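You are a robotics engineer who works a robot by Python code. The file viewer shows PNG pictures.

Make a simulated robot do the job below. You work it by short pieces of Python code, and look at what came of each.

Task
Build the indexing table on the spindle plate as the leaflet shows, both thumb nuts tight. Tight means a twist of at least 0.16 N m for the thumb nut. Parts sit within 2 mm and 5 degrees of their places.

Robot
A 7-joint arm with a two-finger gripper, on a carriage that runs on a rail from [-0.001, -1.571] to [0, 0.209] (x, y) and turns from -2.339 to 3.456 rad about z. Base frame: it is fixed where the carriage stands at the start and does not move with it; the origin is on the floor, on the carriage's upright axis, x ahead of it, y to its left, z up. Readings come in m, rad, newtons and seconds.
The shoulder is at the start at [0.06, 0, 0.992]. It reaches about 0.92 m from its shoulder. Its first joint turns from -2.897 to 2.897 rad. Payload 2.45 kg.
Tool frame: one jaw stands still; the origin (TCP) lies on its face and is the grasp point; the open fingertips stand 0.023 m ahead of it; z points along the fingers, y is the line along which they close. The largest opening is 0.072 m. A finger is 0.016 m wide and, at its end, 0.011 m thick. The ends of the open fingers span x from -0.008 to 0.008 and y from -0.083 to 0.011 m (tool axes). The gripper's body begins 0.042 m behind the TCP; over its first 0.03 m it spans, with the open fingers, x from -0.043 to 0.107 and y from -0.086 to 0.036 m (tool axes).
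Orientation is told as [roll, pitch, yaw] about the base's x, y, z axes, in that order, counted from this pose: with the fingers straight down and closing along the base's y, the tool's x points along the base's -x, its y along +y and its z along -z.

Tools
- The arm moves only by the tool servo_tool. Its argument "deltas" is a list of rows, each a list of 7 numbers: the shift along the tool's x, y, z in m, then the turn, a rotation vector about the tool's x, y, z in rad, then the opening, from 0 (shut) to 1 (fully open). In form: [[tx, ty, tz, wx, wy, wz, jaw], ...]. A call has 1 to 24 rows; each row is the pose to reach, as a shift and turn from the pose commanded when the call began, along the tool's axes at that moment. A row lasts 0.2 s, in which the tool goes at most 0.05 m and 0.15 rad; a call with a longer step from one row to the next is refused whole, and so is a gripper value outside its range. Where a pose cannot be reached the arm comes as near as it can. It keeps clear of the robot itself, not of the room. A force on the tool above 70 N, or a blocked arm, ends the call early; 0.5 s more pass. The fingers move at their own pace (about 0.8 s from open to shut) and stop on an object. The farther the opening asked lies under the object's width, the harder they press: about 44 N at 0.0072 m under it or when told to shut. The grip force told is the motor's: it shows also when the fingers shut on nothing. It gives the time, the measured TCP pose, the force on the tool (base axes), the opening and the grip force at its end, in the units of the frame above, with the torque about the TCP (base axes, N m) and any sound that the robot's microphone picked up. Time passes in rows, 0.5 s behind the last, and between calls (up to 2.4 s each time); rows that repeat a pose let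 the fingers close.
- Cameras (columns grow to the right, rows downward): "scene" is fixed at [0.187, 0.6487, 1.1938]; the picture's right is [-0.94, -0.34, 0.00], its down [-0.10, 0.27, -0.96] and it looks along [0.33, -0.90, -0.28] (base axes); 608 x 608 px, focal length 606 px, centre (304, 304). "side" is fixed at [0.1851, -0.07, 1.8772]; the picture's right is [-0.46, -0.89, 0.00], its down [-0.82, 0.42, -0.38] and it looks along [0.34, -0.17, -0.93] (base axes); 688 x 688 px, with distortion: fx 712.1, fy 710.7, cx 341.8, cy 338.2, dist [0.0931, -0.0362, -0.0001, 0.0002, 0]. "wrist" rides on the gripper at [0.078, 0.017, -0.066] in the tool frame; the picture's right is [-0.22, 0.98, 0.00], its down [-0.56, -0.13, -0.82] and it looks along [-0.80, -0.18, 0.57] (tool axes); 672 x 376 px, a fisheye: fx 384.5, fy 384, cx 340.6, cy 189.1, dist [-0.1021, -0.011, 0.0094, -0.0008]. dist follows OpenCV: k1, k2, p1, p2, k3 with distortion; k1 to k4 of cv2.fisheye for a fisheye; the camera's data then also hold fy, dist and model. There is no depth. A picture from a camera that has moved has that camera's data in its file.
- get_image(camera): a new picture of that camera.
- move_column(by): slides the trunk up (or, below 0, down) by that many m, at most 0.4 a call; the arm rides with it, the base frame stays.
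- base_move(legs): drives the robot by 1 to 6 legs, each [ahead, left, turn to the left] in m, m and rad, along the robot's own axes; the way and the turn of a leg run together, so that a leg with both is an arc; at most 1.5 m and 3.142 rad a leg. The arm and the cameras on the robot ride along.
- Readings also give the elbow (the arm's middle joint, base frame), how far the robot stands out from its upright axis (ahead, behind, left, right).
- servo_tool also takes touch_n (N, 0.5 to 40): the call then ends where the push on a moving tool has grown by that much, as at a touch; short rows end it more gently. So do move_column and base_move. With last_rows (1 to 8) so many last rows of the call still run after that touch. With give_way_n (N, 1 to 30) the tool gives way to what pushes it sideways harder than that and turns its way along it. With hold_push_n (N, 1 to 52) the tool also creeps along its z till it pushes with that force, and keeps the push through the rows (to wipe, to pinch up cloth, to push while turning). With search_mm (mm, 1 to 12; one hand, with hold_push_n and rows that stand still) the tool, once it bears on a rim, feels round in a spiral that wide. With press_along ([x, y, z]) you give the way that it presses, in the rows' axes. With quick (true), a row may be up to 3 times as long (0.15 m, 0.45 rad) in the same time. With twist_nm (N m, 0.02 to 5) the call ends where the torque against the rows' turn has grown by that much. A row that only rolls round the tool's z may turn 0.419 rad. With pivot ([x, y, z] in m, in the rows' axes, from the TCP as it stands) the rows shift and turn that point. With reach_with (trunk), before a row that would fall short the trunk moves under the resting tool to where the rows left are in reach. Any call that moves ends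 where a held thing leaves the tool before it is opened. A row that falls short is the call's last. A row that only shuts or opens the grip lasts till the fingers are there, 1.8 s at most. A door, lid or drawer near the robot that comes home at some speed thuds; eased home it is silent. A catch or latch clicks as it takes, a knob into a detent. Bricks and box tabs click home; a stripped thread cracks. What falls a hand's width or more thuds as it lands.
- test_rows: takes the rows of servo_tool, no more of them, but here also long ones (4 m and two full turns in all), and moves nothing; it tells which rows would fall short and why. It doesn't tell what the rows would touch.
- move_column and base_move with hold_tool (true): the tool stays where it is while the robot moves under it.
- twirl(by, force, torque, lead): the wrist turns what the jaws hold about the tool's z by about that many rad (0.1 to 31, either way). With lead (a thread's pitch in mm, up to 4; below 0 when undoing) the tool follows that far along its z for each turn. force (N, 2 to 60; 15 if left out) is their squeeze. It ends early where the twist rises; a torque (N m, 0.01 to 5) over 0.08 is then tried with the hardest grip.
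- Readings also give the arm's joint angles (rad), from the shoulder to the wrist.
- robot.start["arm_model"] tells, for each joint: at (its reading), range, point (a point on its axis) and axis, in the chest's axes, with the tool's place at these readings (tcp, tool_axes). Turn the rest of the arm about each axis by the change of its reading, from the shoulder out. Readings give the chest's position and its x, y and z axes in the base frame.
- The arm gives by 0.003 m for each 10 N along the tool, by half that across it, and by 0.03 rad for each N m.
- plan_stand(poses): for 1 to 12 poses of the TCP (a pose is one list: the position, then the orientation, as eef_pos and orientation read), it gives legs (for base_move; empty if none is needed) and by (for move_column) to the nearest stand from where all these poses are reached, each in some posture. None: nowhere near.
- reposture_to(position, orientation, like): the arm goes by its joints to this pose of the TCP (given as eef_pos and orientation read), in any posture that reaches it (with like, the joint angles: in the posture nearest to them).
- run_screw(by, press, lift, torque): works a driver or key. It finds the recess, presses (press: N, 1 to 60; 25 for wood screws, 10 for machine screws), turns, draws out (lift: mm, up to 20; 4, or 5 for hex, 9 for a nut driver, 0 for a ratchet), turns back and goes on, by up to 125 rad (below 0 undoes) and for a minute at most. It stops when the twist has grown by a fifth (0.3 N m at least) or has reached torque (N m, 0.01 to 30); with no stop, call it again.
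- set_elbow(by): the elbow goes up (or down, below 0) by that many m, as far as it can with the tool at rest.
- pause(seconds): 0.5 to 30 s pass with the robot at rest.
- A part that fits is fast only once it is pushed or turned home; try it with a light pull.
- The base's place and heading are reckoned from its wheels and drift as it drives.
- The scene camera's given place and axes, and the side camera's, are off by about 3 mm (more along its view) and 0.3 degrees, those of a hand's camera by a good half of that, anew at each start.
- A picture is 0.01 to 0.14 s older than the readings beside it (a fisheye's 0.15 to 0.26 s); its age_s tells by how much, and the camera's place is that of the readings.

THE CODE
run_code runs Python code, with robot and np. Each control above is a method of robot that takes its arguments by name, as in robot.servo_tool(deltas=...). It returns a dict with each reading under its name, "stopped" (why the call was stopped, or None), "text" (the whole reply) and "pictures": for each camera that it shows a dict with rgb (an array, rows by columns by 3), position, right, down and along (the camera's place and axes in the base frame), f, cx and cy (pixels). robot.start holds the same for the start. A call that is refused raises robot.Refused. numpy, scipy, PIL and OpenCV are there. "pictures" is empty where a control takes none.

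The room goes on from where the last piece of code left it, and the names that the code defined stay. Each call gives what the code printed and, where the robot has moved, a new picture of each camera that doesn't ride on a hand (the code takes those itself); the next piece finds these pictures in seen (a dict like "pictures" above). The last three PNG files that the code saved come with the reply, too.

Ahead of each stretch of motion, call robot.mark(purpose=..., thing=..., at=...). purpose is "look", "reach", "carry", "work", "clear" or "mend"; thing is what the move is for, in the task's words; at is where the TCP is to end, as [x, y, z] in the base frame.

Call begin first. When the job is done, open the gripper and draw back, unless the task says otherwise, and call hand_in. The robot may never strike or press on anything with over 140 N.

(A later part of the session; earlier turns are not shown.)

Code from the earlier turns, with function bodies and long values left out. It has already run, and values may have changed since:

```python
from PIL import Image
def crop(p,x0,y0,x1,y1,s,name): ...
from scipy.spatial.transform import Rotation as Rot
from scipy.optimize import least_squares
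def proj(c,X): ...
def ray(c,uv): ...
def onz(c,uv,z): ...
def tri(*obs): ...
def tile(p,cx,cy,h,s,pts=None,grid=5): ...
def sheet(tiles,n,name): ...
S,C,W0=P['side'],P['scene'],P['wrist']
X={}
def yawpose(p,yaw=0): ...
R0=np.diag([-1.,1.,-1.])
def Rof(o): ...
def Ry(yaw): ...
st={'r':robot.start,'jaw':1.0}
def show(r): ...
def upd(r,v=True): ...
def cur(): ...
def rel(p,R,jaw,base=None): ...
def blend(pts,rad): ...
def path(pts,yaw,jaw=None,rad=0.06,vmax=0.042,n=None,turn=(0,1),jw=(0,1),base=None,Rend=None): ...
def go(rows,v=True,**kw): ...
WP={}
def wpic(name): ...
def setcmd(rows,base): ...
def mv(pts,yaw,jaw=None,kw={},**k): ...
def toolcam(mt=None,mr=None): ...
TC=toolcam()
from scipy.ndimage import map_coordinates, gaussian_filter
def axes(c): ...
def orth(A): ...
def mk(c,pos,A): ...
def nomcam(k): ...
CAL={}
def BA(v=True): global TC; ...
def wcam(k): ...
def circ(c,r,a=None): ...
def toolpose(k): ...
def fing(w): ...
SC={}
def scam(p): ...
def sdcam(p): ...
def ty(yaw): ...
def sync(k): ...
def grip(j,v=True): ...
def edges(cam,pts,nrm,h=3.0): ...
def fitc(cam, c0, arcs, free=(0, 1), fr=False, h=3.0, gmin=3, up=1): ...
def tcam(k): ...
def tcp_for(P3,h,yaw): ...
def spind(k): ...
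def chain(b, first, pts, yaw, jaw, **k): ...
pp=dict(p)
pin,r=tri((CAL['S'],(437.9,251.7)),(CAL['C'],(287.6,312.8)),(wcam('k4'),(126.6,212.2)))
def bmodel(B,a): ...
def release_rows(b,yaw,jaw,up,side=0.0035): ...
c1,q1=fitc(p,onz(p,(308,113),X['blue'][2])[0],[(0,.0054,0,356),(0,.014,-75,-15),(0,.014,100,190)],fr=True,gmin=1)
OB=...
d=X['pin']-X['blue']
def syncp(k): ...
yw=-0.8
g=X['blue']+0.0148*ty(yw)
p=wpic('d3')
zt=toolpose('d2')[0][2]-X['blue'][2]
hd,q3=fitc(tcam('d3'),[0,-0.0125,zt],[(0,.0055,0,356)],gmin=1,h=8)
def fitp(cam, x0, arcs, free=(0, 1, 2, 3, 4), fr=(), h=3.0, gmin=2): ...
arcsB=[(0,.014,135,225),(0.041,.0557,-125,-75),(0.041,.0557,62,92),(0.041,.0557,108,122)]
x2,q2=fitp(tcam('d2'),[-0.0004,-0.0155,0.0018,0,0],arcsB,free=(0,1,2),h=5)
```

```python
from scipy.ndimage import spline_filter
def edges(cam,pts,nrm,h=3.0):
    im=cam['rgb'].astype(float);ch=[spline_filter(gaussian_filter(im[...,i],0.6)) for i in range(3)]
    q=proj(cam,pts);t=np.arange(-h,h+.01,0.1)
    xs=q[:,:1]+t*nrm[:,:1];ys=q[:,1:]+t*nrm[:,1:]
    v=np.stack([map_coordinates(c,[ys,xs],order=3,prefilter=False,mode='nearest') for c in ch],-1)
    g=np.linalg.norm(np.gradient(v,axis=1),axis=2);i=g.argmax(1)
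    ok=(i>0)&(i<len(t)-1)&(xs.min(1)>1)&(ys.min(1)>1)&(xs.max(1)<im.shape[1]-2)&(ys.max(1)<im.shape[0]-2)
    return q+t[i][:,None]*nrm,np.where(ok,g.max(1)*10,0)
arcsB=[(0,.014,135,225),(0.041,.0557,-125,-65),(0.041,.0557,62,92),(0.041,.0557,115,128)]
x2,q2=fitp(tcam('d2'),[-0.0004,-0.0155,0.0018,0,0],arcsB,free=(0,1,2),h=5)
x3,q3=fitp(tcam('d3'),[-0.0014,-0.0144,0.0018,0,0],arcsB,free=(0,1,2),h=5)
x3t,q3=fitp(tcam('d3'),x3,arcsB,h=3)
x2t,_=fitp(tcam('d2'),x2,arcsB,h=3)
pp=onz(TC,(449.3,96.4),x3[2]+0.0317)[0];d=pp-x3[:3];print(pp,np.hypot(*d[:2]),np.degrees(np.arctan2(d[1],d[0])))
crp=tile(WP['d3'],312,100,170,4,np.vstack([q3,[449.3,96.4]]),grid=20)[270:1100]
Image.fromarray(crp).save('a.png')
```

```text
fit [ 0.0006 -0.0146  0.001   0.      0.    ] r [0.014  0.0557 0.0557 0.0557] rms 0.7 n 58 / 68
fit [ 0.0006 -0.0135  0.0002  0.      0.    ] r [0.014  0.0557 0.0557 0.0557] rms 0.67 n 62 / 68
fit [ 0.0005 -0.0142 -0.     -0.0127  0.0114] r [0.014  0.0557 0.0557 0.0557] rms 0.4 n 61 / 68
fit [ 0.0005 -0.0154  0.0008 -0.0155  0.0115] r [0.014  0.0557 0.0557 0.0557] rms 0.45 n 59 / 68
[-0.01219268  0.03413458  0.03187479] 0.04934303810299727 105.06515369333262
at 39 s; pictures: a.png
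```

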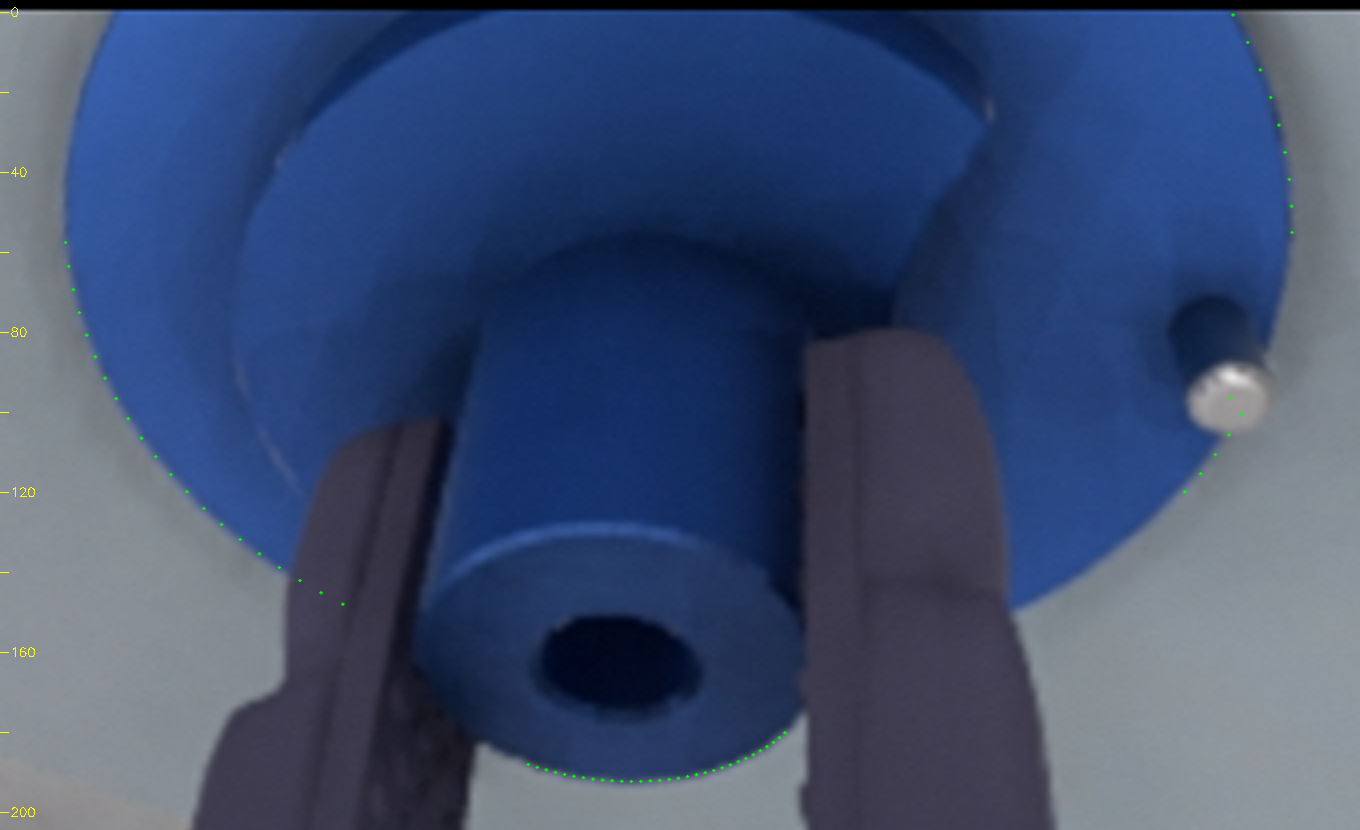

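```python
hd=np.array([0.0,-0.0139,0.001]);hdb=hd+[0,0,0.046]
st['cmd']=(toolpose('d2')[0],Rof([-0.002,-0.002,-0.797]));c=st['cmd'][0]
ywd=0.261
t=tcp_for(X['tipL']+[0,0,0.005],hdb,ywd)
robot.mark(purpose='carry',thing='blue driver',at=[float(t[0]),float(t[1]),0.866])
mv([c+[0,0,0.115],t+[0.003,-0.02,0.042],t+[0,0,0.022],t],ywd,rad=[0.08,0.03,0.01],vmax=0.038,turn=(0.08,0.9),Rend=Rof([-0.001,-0.001,ywd]))
p=wpic('d4');SC['d4']=robot.get_image(camera='scene')['pictures']['scene']
crop(p,0,0,672,376,2,'a.png')
pt,Rt=toolpose('d4');print(pt,pt+Rt@hdb,X['tipL'])
m=np.vstack([circ(pt+Rt@hdb,0.0557),circ(pt+Rt@(hdb-[0,0,.005]),0.0557),spind('tipL')])
sheet([tile(SC['d4'],266,335,48,14,proj(CAL['C'],m))],1,'b.png')
```

```text
{'time': 43.3, 'eef_pos': [0.5246, -0.1086, 0.9328], 'orientation': [0.003, 0.0, 0.26], 'contact_force': [-0.4, -0.8, -3.7], 'moment': [0.04, -0.02, 0.02], 'gripper_width': 0.0269, 'grip_force': 44.4, 'stopped': None}
rows 18 meas-cmd mm [-0.6  0.3 -1.6] rot [ 0.0036  0.002  -0.001 ]
cam in tool [ 0.0772  0.0176 -0.065 ] [-0.8002 -0.1785  0.5727]
[ 0.52498534 -0.10842753  0.932601  ] [ 0.52854472 -0.12174101  0.88556599] [ 0.5287477  -0.12228334  0.88238449]
at 43 s; pictures: scene, side, a.png, b.png
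```

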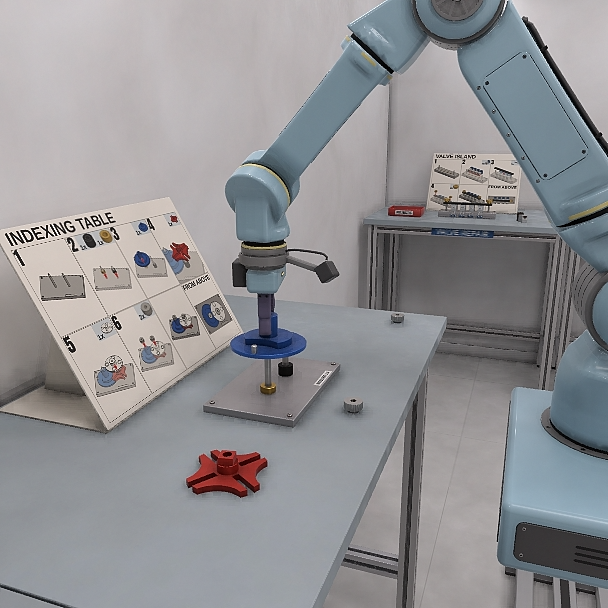

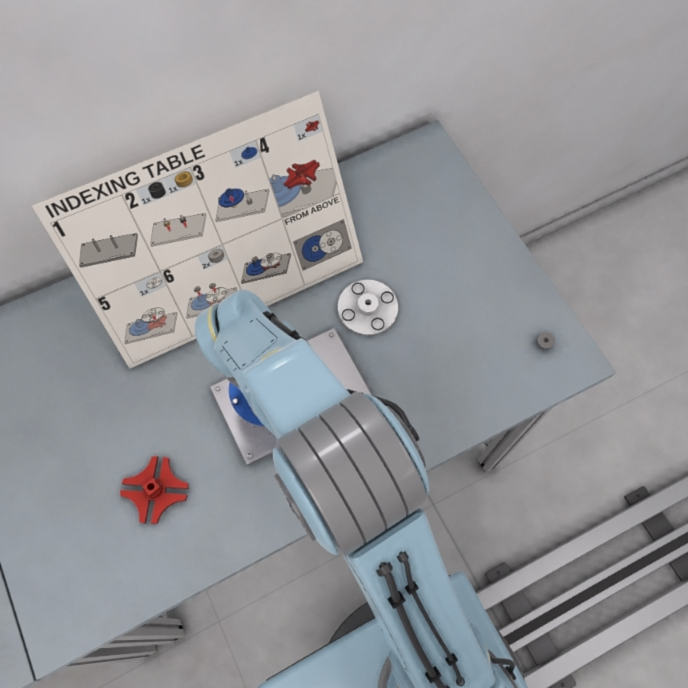

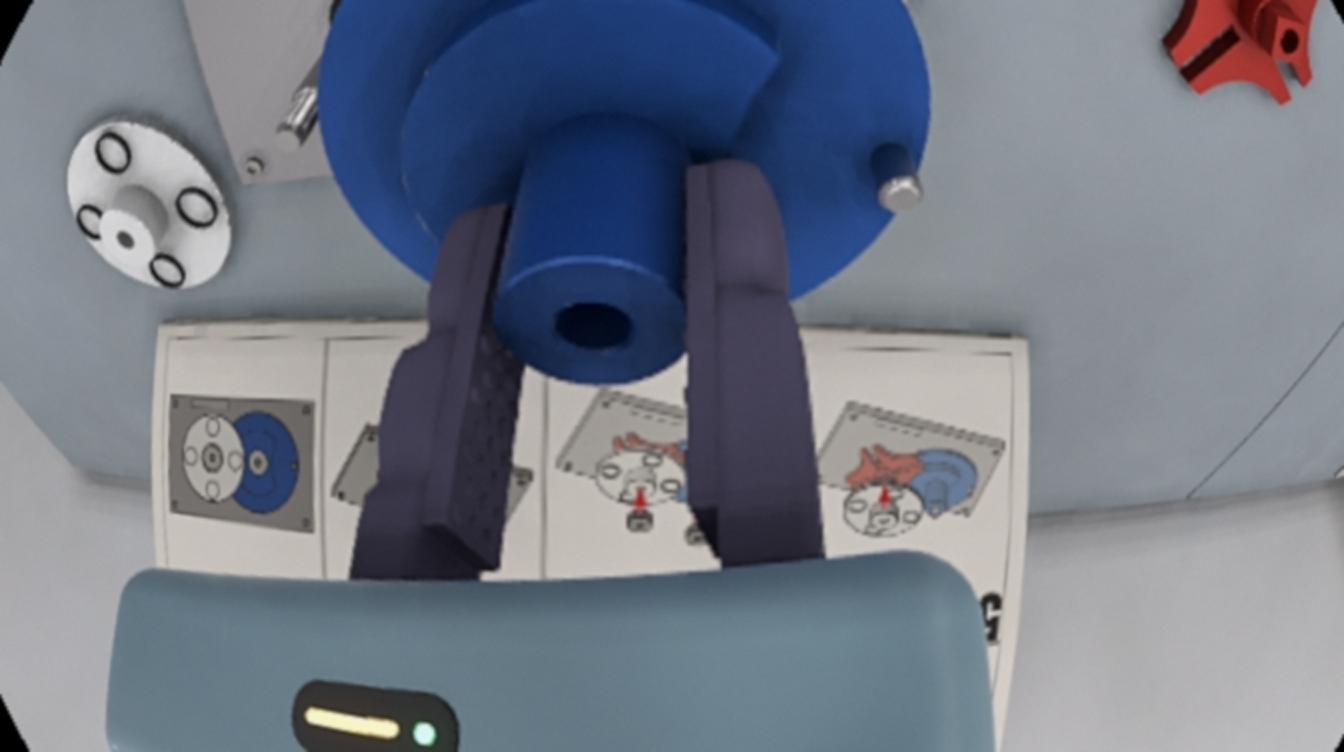

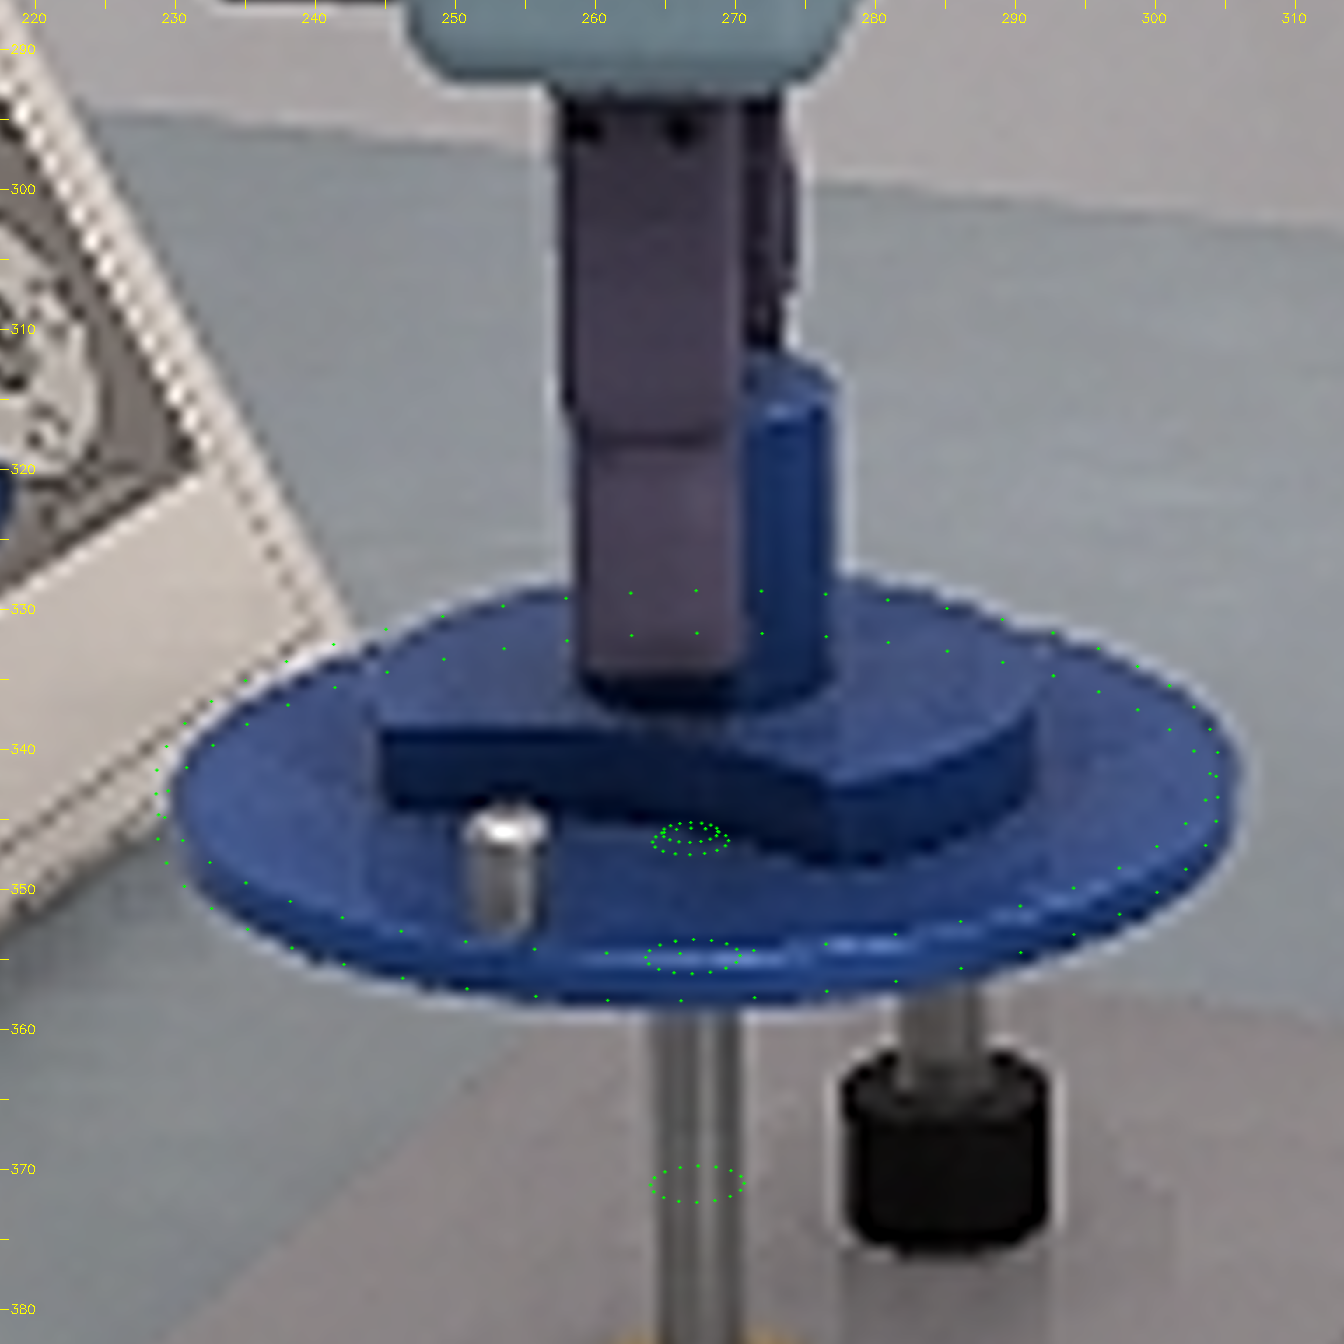

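```python
p=wcam('d4');ks=['tipR','white','star','scrBR']
Q={k:proj(p,X[k])[0] for k in ks}
for k in ks: print(k,Q[k].round(1))
ql=np.vstack([proj(p,spind('tipR')),list(Q.values())])
sheet([tile(p,Q[k][0],Q[k][1],20,9,ql) for k in ks],4,'a.png')
x4,q4=fitp(tcam('d4'),x3t,arcsB,h=3)
x4,q4=fitp(tcam('d4'),x3,arcsB,free=(0,1,2),h=3)
cs=scam(SC['d4'])
cb=pt+Rt@hdb
arcs=[(0,.0557,25,170),(0.005,.0557,-150,-130),(0.005,.0557,190,225),(0.005,.0557,-20,15)]
c5,q5=fitc(cs,cb,arcs,free=(0,2),h=2.5)
c6,q6=fitc(CAL['C'],X['blue']-[0,0,0.046],[(0,.0557,25,170),(0.005,.0557,190,225),(0.005,.0557,-20,15)],free=(0,2),h=2);print(X['blue'])
sd=sdcam(seen['side'])
sheet([tile(cs,266,340,48,7,q5),tile(sd,245,405,28,12,proj(sd,np.vstack([circ(cb+[0,0,.005],0.0557),cb+[0,0.0495,0.0143]])))],2,'b.png')
```

```text
tipR [139.7  69.6]
white [ 60.9 119.1]
star [645.8  19.8]
scrBR [124.   82.9]
fit [ 0.0005 -0.014   0.0001 -0.0108  0.01  ] r [0.014  0.0557 0.0557 0.0557] rms 0.36 n 62 / 68
fit [ 0.0006 -0.0134  0.0003  0.      0.    ] r [0.014  0.0557 0.0557 0.0557] rms 0.63 n 62 / 68
fit [ 0.5263 -0.1217  0.8849] r [0.0557 0.0557 0.0557 0.0557] rms 0.27 n 61 / 61
fit [ 0.5954 -0.5104  0.7986] r [0.0557 0.0557 0.0557] rms 0.28 n 55 / 55
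[ 0.59582354 -0.51037524  0.84620304]
at 43 s; pictures: a.png, b.png
```

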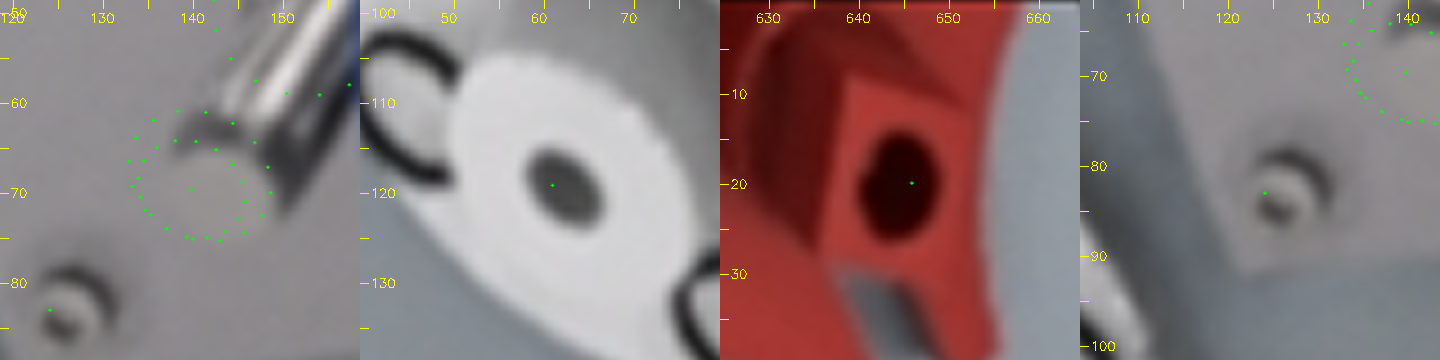

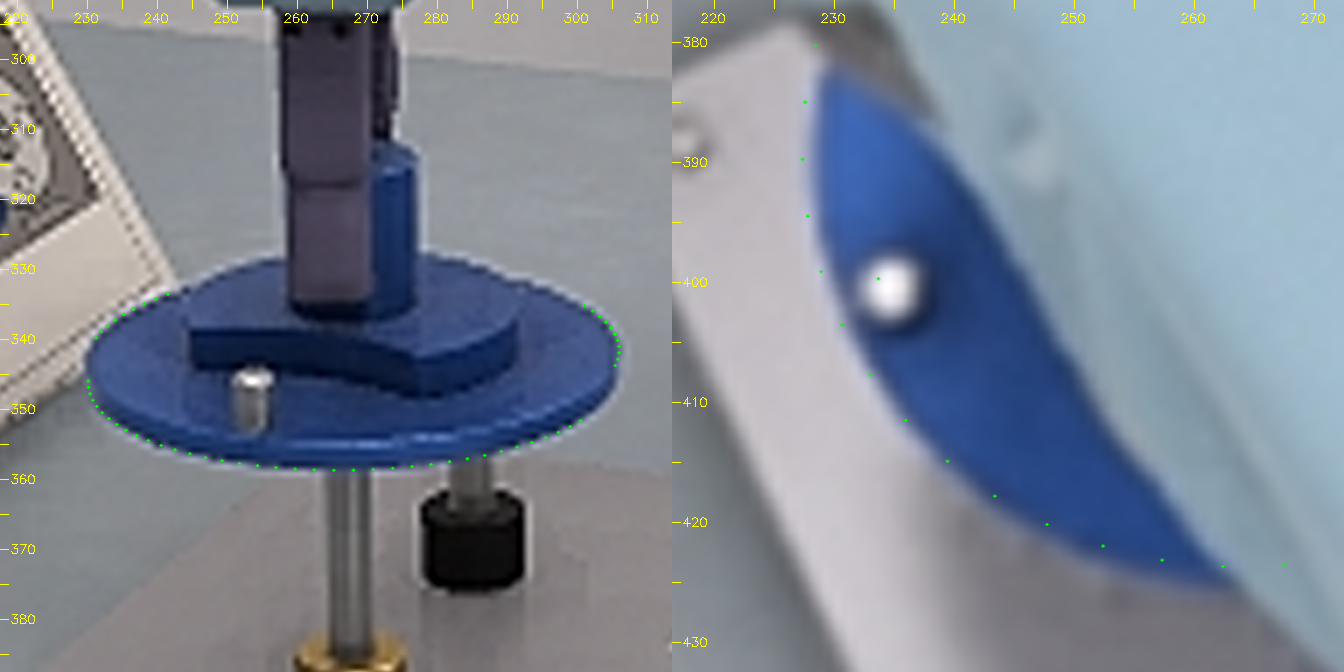

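```python
OB+=[('d4','tipR',(142.7,70.4),.5),('d4','white',(62.4,119.6),.3),('d4','star',(644.4,20.1),.4),('d4','scrBR',(125.9,83.4),1)]
BA()
pt,Rt=toolpose('d4');print(pt,Rot.from_matrix(Rt@R0.T).as_euler('xyz'))
x4t,q4=fitp(tcam('d4'),x3t,arcsB,h=3)
x4,q4=fitp(tcam('d4'),x3,arcsB,free=(0,1,2),h=3)
print('wrist',pt+Rt@(x4[:3]+[0,0,0.046]),'tip',X['tipL'])
cs=scam(SC['d4']);sd=sdcam(seen['side'])
for yy in (-0.1235,-0.122):
    c5,q5=fitc(cs,[0.5265,yy,0.885],arcs,free=(0,2),h=2.5)
c7,q7=fitc(sd,c5,[(0.005,.0557,60,150)],free=(0,1),h=2)
S0=sdcam(S)
c8,q8=fitc(S0,X['blue']-[0,0,0.046],[(0.005,.0557,-80,100)],free=(0,1),h=2,fr=True);print(X['blue'])
print('pin',onz(sd,(234.7,400.6),c5[2]+0.0155))
```

```text
cost 18.9 mount [-0.  -0.8  0.   0.7 -0.6 -0.8] [0.8 0.9 1.5 1.1 1.6 1.1] S [-1.3 -2.1 -0.9  4.4 -1.6 -1.2] C [ 1.5  1.5  1.2 -1.2 -2.7  1.1]
baseL [ 0.5284 -0.1212  0.811 ] [0.9 0.9 1.6]
baseR [ 0.5281 -0.1914  0.811 ] [0.9 0.9 1.6]
black [0.6909 0.1273 0.8153] [1.  1.  1.6]
blue [ 0.5957 -0.5093  0.8462] [0.9 1.  1.6]
brass [ 0.6419 -0.0811  0.8086] [0.9 0.9 1.7]
nutA [ 0.3965 -0.1246  0.8147] [0.9 0.9 1.6]
nutB [ 0.4208 -0.5552  0.8146] [0.9 0.9 1.6]
pin [ 0.6387 -0.4847  0.8146] [1.1 1.1 1.9]
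scrBL [ 0.5878 -0.0562  0.8128] [1.  0.9 1.6]
scrBR [ 0.5874 -0.2562  0.813 ] [1.  1.  1.6]
scrFL [ 0.4677 -0.0558  0.8129] [1.2 1.3 1.6]
scrFR [ 0.4675 -0.256   0.8129] [0.9 1.1 1.6]
star [0.4897 0.0889 0.8266] [0.9 1.  1.6]
tipL [ 0.5284 -0.1212  0.8825] [0.9 0.8 1.5]
tipR [ 0.5282 -0.1913  0.8825] [0.8 0.9 1.5]
white [ 0.6082 -0.334   0.8206] [0.9 0.9 1.6]
[ 0.52449581 -0.10883995  0.93313886] [ 2.62752391e-03 -1.08590039e-04  2.59935026e-01]
fit [ 0.0012 -0.0131 -0.     -0.011   0.0101] r [0.014  0.0557 0.0557 0.0557] rms 0.36 n 62 / 68
fit [ 0.001  -0.0126  0.0003  0.      0.    ] r [0.014  0.0557 0.0557 0.0557] rms 0.6 n 56 / 68
wrist [ 0.52673989 -0.12117362  0.88681389] tip [ 0.52841885 -0.12122689  0.88246892]
fit [ 0.5271 -0.1235  0.8836] r [0.0557 0.0557 0.0557 0.0557] rms 0.28 n 61 / 61
fit [ 0.5265 -0.122   0.8842] r [0.0557 0.0557 0.0557 0.0557] rms 0.28 n 61 / 61
fit [ 0.5261 -0.1213  0.8842] r [0.0557] rms 0.34 n 23 / 23
fit [ 0.5936 -0.5083  0.8002] r [0.0569] rms 0.3 n 46 / 46
[ 0.59566571 -0.50930994  0.84621288]
pin [[ 0.52644074 -0.07209989  0.8997417 ]]
at 43 s; pictures: none, as the robot has not moved
```

```python
st['cmd']=(pt,st['cmd'][1])
d=np.array([0.002,0.0002,0])
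e=pt+d;e[2]=pt[2]-0.0705
r=mv([pt+d-[0,0,0.0015],e],ywd,rad=0.001,vmax=0.006,Rend=st['cmd'][1],kw=dict(touch_n=10))
print(r['text'])
p=wpic('d5');SC['d5']=robot.get_image(camera='scene')['pictures']['scene'];crop(p,0,0,672,376,2,'a.png')
cs=scam(SC['d5'])
cb=X['baseL']+[0,0,0.008]
sheet([tile(cs,268,375,48,14,proj(cs,np.vstack([circ(cb,0.0557),circ(cb+[0,0,.005],0.0557)])))],1,'b.png')
```

```text
{'time': 47.4, 'eef_pos': [0.5257, -0.1096, 0.8694], 'orientation': [0.003, 0.0, 0.26], 'contact_force': [0.3, -0.2, -3.3], 'moment': [0.03, 0.0, -0.03], 'gripper_width': 0.0269, 'grip_force': 44.1, 'stopped': "stopped in row 16: the force on the tool changed by as much as was asked; the commanded pose now lies on the row's line, as far along as the tool got"}
rows 16 meas-cmd mm [-0.8 -1.   6.8] rot [ 0.0036  0.002  -0.001 ]
time: 47.4
eef_pos: [0.5257, -0.1096, 0.8694]
orientation: [0.003, 0.0, 0.26]
contact_force: [0.3, -0.2, -3.3]
moment: [0.03, 0.0, -0.03]
gripper_width: 0.0269
grip_force: 44.1
joint angles: [-0.103, 0.604, -0.023, 1.972, -0.14, 0.656, -0.37]
elbow: [0.3232, -0.1214, 1.3043]
joints allow a turn about the tool's z of: [5.585, -3.316]
trunk travel left (down, up): [-0.475, 0.115]
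robot x, y, heading: [-0.0016, -0.1506, 0.002]
stands out: [0.581, 0.228, 0.568, 1.632]
chest position: [0.0011, -0.1499, 0.9908]
chest axes: [[1.0, 0.0, -0.0001], [0.0, 1.0, 0.0], [0.0001, 0.0, 1.0]]
stopped in row 16: the force on the tool changed by as much as was asked; the commanded pose now lies on the row's line, as far along as the tool got
cam in tool [ 0.0769  0.0181 -0.0645] [-0.7987 -0.1789  0.5746]
at 47 s; pictures: scene, side, a.png, b.png
```

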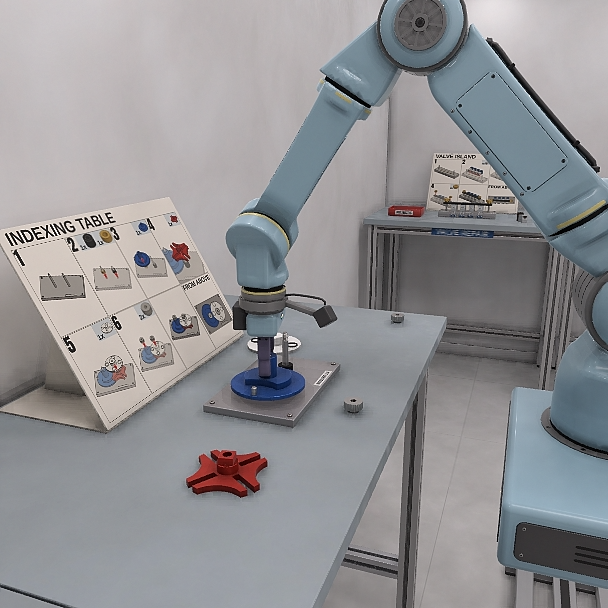

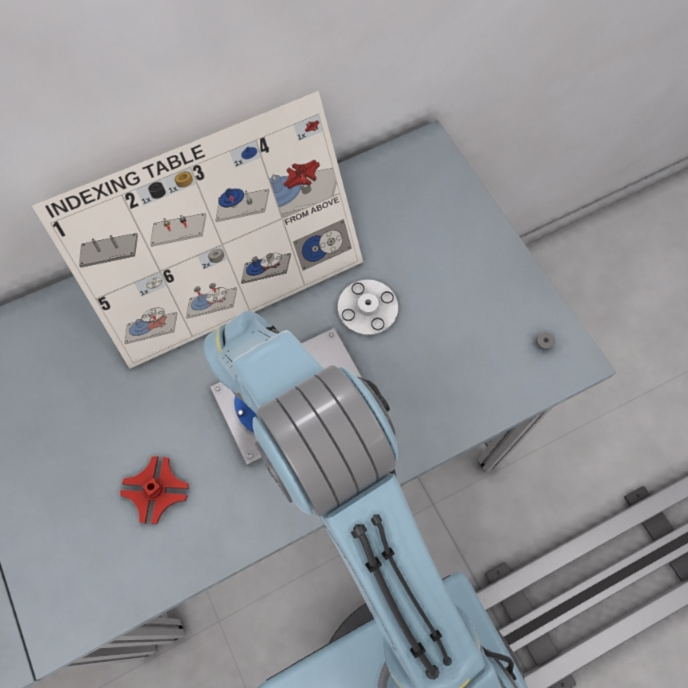

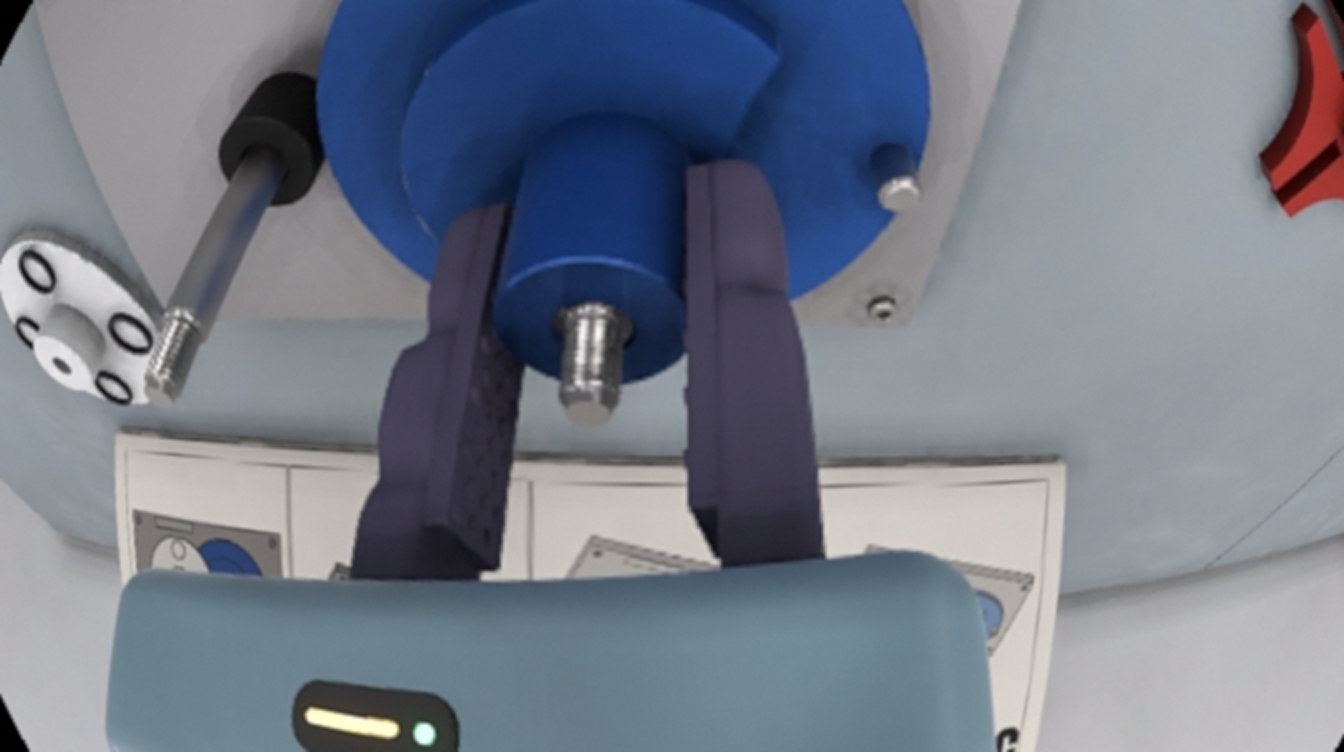

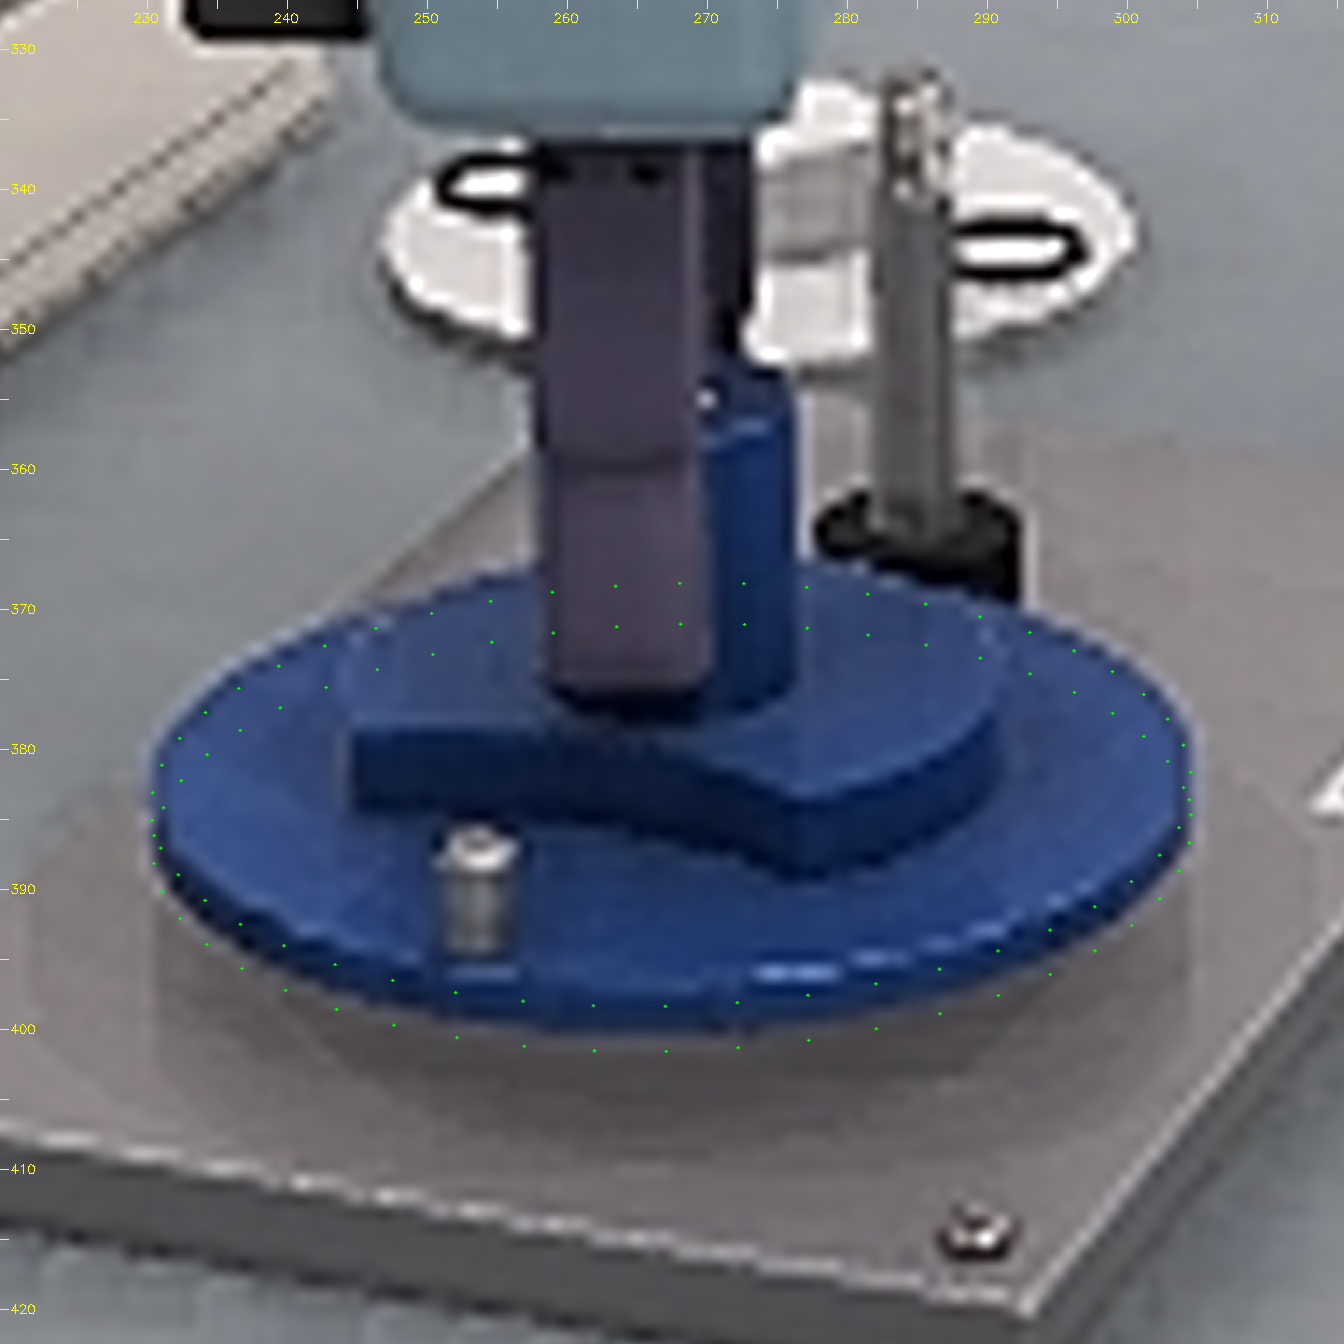

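```python
S0=sdcam(S);C0=scam(C)
E=onz(S0,[(160.1,456.2),(148.0,523.0),(121.0,486.9),(187.6,491.6)],0.8065);print(E,E.mean(0))
a1=np.degrees(np.arctan2(*(E[0]-E[1])[[1,0]]));a2=np.degrees(np.arctan2(*(E[2]-E[3])[[1,0]]));print(a1,a2,np.linalg.norm(E[0]-E[1]),np.linalg.norm(E[2]-E[3]))
sq=onz(S0,[(153.2,477.6),(159.7,487.0),(148.4,495.0),(142.0,485.6)],X['star'][2]);print(sq)
for i in range(4):
    d=sq[(i+1)%4]-sq[i];print(np.linalg.norm(d).round(4),np.degrees(np.arctan2(d[1],d[0]))%90)
def smodel(T,a,H=0.026,rh=0.0125,hs=0.009,zs=0.008,th=0.006):
    Rz=Rot.from_rotvec([0,0,a]).as_matrix();pts=[]
    for k in range(4):
        Rk=Rot.from_rotvec([0,0,k*np.pi/2]).as_matrix()
        L=[(hs,t,0) for t in np.linspace(-hs,hs,5)]+[(hs,hs,-zs)]
        L=np.array(L)@Rk.T
        Sl=np.array([(r_,s_*0.004,-H+th) for r_ in(0.02,0.03,0.04,0.0493) for s_ in(-1,1)]+[(0.0493,s_*0.004,-H) for s_ in(-1,1)])@(Rk@Rot.from_rotvec([0,0,np.pi/4]).as_matrix()).T
        pts+=[L,Sl]
    pts+=[circ([0,0,-zs],rh)[::2],circ([0,0,-H+th],rh)[::2]]
    return np.array(T)+np.vstack(pts)@Rz.T
aS=np.radians((a1%90+a2%90)/2-45);print(np.degrees(aS))
m=smodel(X['star'],aS);p=wcam('d4')
sheet([tile(S0,155,490,44,8,proj(S0,m)),tile(C0,227,472,44,8,proj(C0,m)),tile(p,622,30,44,8,proj(p,m))],2,'a.png')
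```

```text
[[0.5309091  0.06293315 0.8065    ]
 [0.44734724 0.11423515 0.8065    ]
 [0.5147493  0.13051945 0.8065    ]
 [0.4624939  0.04660057 0.8065    ]] [0.48887489 0.08857208 0.8065    ]
-31.547445003963883 58.08991451262519 0.09805346084968657 0.09885851082795206
[[0.49945901 0.08086547 0.82662841]
 [0.48227437 0.0775297  0.82662841]
 [0.47911541 0.09607763 0.82662841]
 [0.49612849 0.09936253 0.82662841]]
0.0175 10.985293285519674
0.0188 9.665508374515014
0.0173 10.928245288686494
0.0188 10.207119737500363
13.27123475433065
at 47 s; pictures: a.png
```

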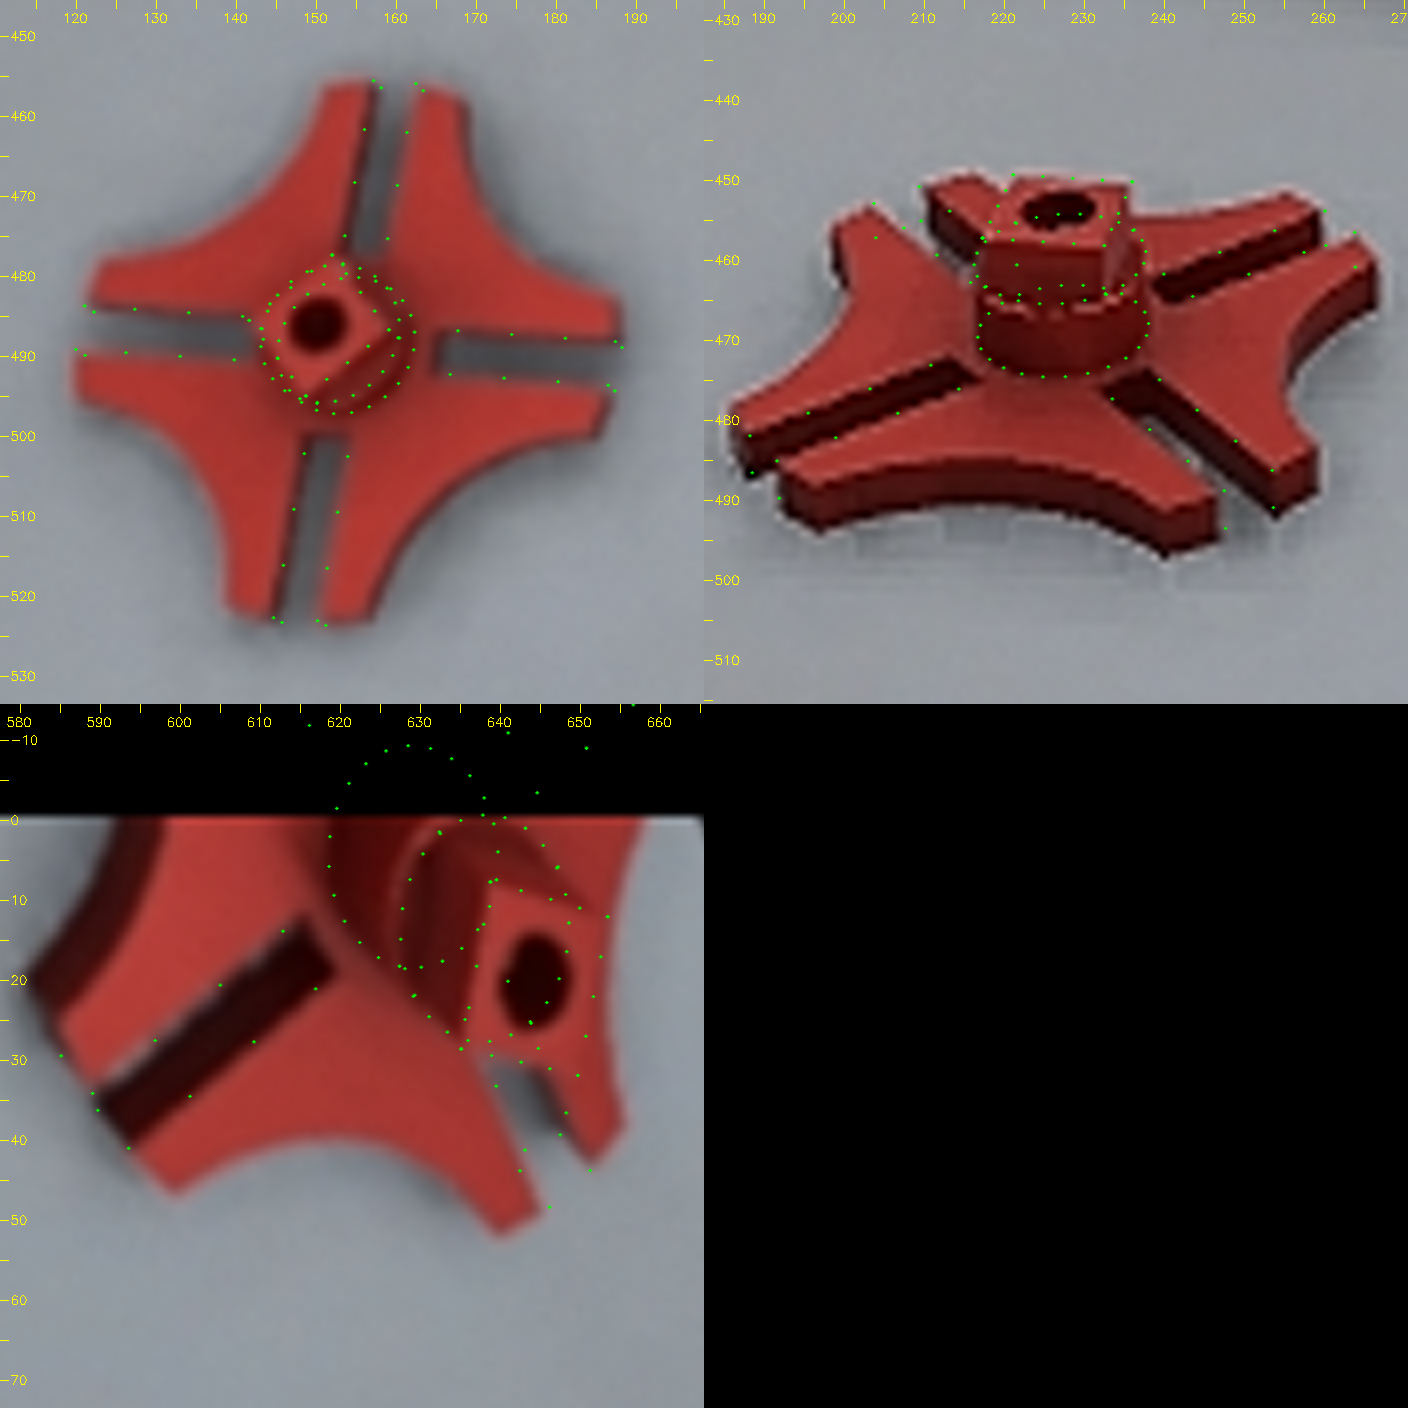

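```python
pt,Rt=toolpose('d5');b=(pt,st['cmd'][1])
robot.mark(purpose='carry',thing='blue driver',at=list(pt-[0,0,0.002]))
rows=[rel(pt-[0,0,0.002],b[1],0.2,b)]
rows+=[rel(pt-[0,0,0.002],b[1],0.55,b)]
r=go(rows);setcmd(rows,b)
b=st['cmd'];yws=0.232
g=X['star']+0.0105*ty(yws);g[2]=0.8416
hov=g+Ry(yws)@[0.02,0.002,-0.038]
rows,s=release_rows(b,ywd,0.55,[0.012,0.03,0.052])
rows=chain(b,rows[1:],[s+[-0.003,0.012,0.08],(0.465,0.06,0.935),hov],yws,0.45,rad=[0.03,0.06],vmax=0.036)
print(len(rows),np.linalg.norm(np.diff(np.array(rows)[:,:3],axis=0),axis=1).round(3),robot.test_rows(deltas=rows)['text'])
robot.mark(purpose='reach',thing='red star wheel',at=list(g))
go(rows);setcmd(rows,b);print(st['cmd'][0])
p=wpic('s1');SC['s1']=robot.get_image(camera='scene')['pictures']['scene']
p=wcam('s1')
Image.fromarray(tile(p,312,100,170,4,proj(p,smodel(X['star'],aS,zs=0.01)),grid=20)[270:1200]).save('a.png')
cs=scam(SC['s1'])
sheet([tile(cs,268,375,48,12,proj(cs,np.vstack([circ(cb,0.0557),circ(cb+[0,0,.005],0.0557),circ(cb+[0,0,.047],0.014)])))],1,'b.png')
```

```text
{'time': 48.0, 'eef_pos': [0.5267, -0.1072, 0.867], 'orientation': [0.003, 0.0, 0.26], 'contact_force': [-0.1, 0.7, 0.4], 'moment': [-0.03, 0.02, -0.01], 'gripper_width': 0.0399, 'grip_force': 0.0, 'stopped': None}
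15 [0.002 0.01  0.018 0.022 0.017 0.022 0.031 0.035 0.035 0.035 0.031 0.022
 0.013 0.004] every row is in reach
{'time': 51.5, 'eef_pos': [0.4655, 0.097, 0.8805], 'orientation': [-0.001, -0.002, 0.23], 'contact_force': [-0.2, -0.4, -0.5], 'moment': [0.03, 0.0, 0.01], 'gripper_width': 0.0331, 'grip_force': 0.0, 'stopped': None}
[0.46740073 0.09651471 0.8796    ]
cam in tool [ 0.0767  0.0168 -0.0638] [-0.8011 -0.1768  0.5718]
at 51 s; pictures: scene, side, a.png, b.png
```

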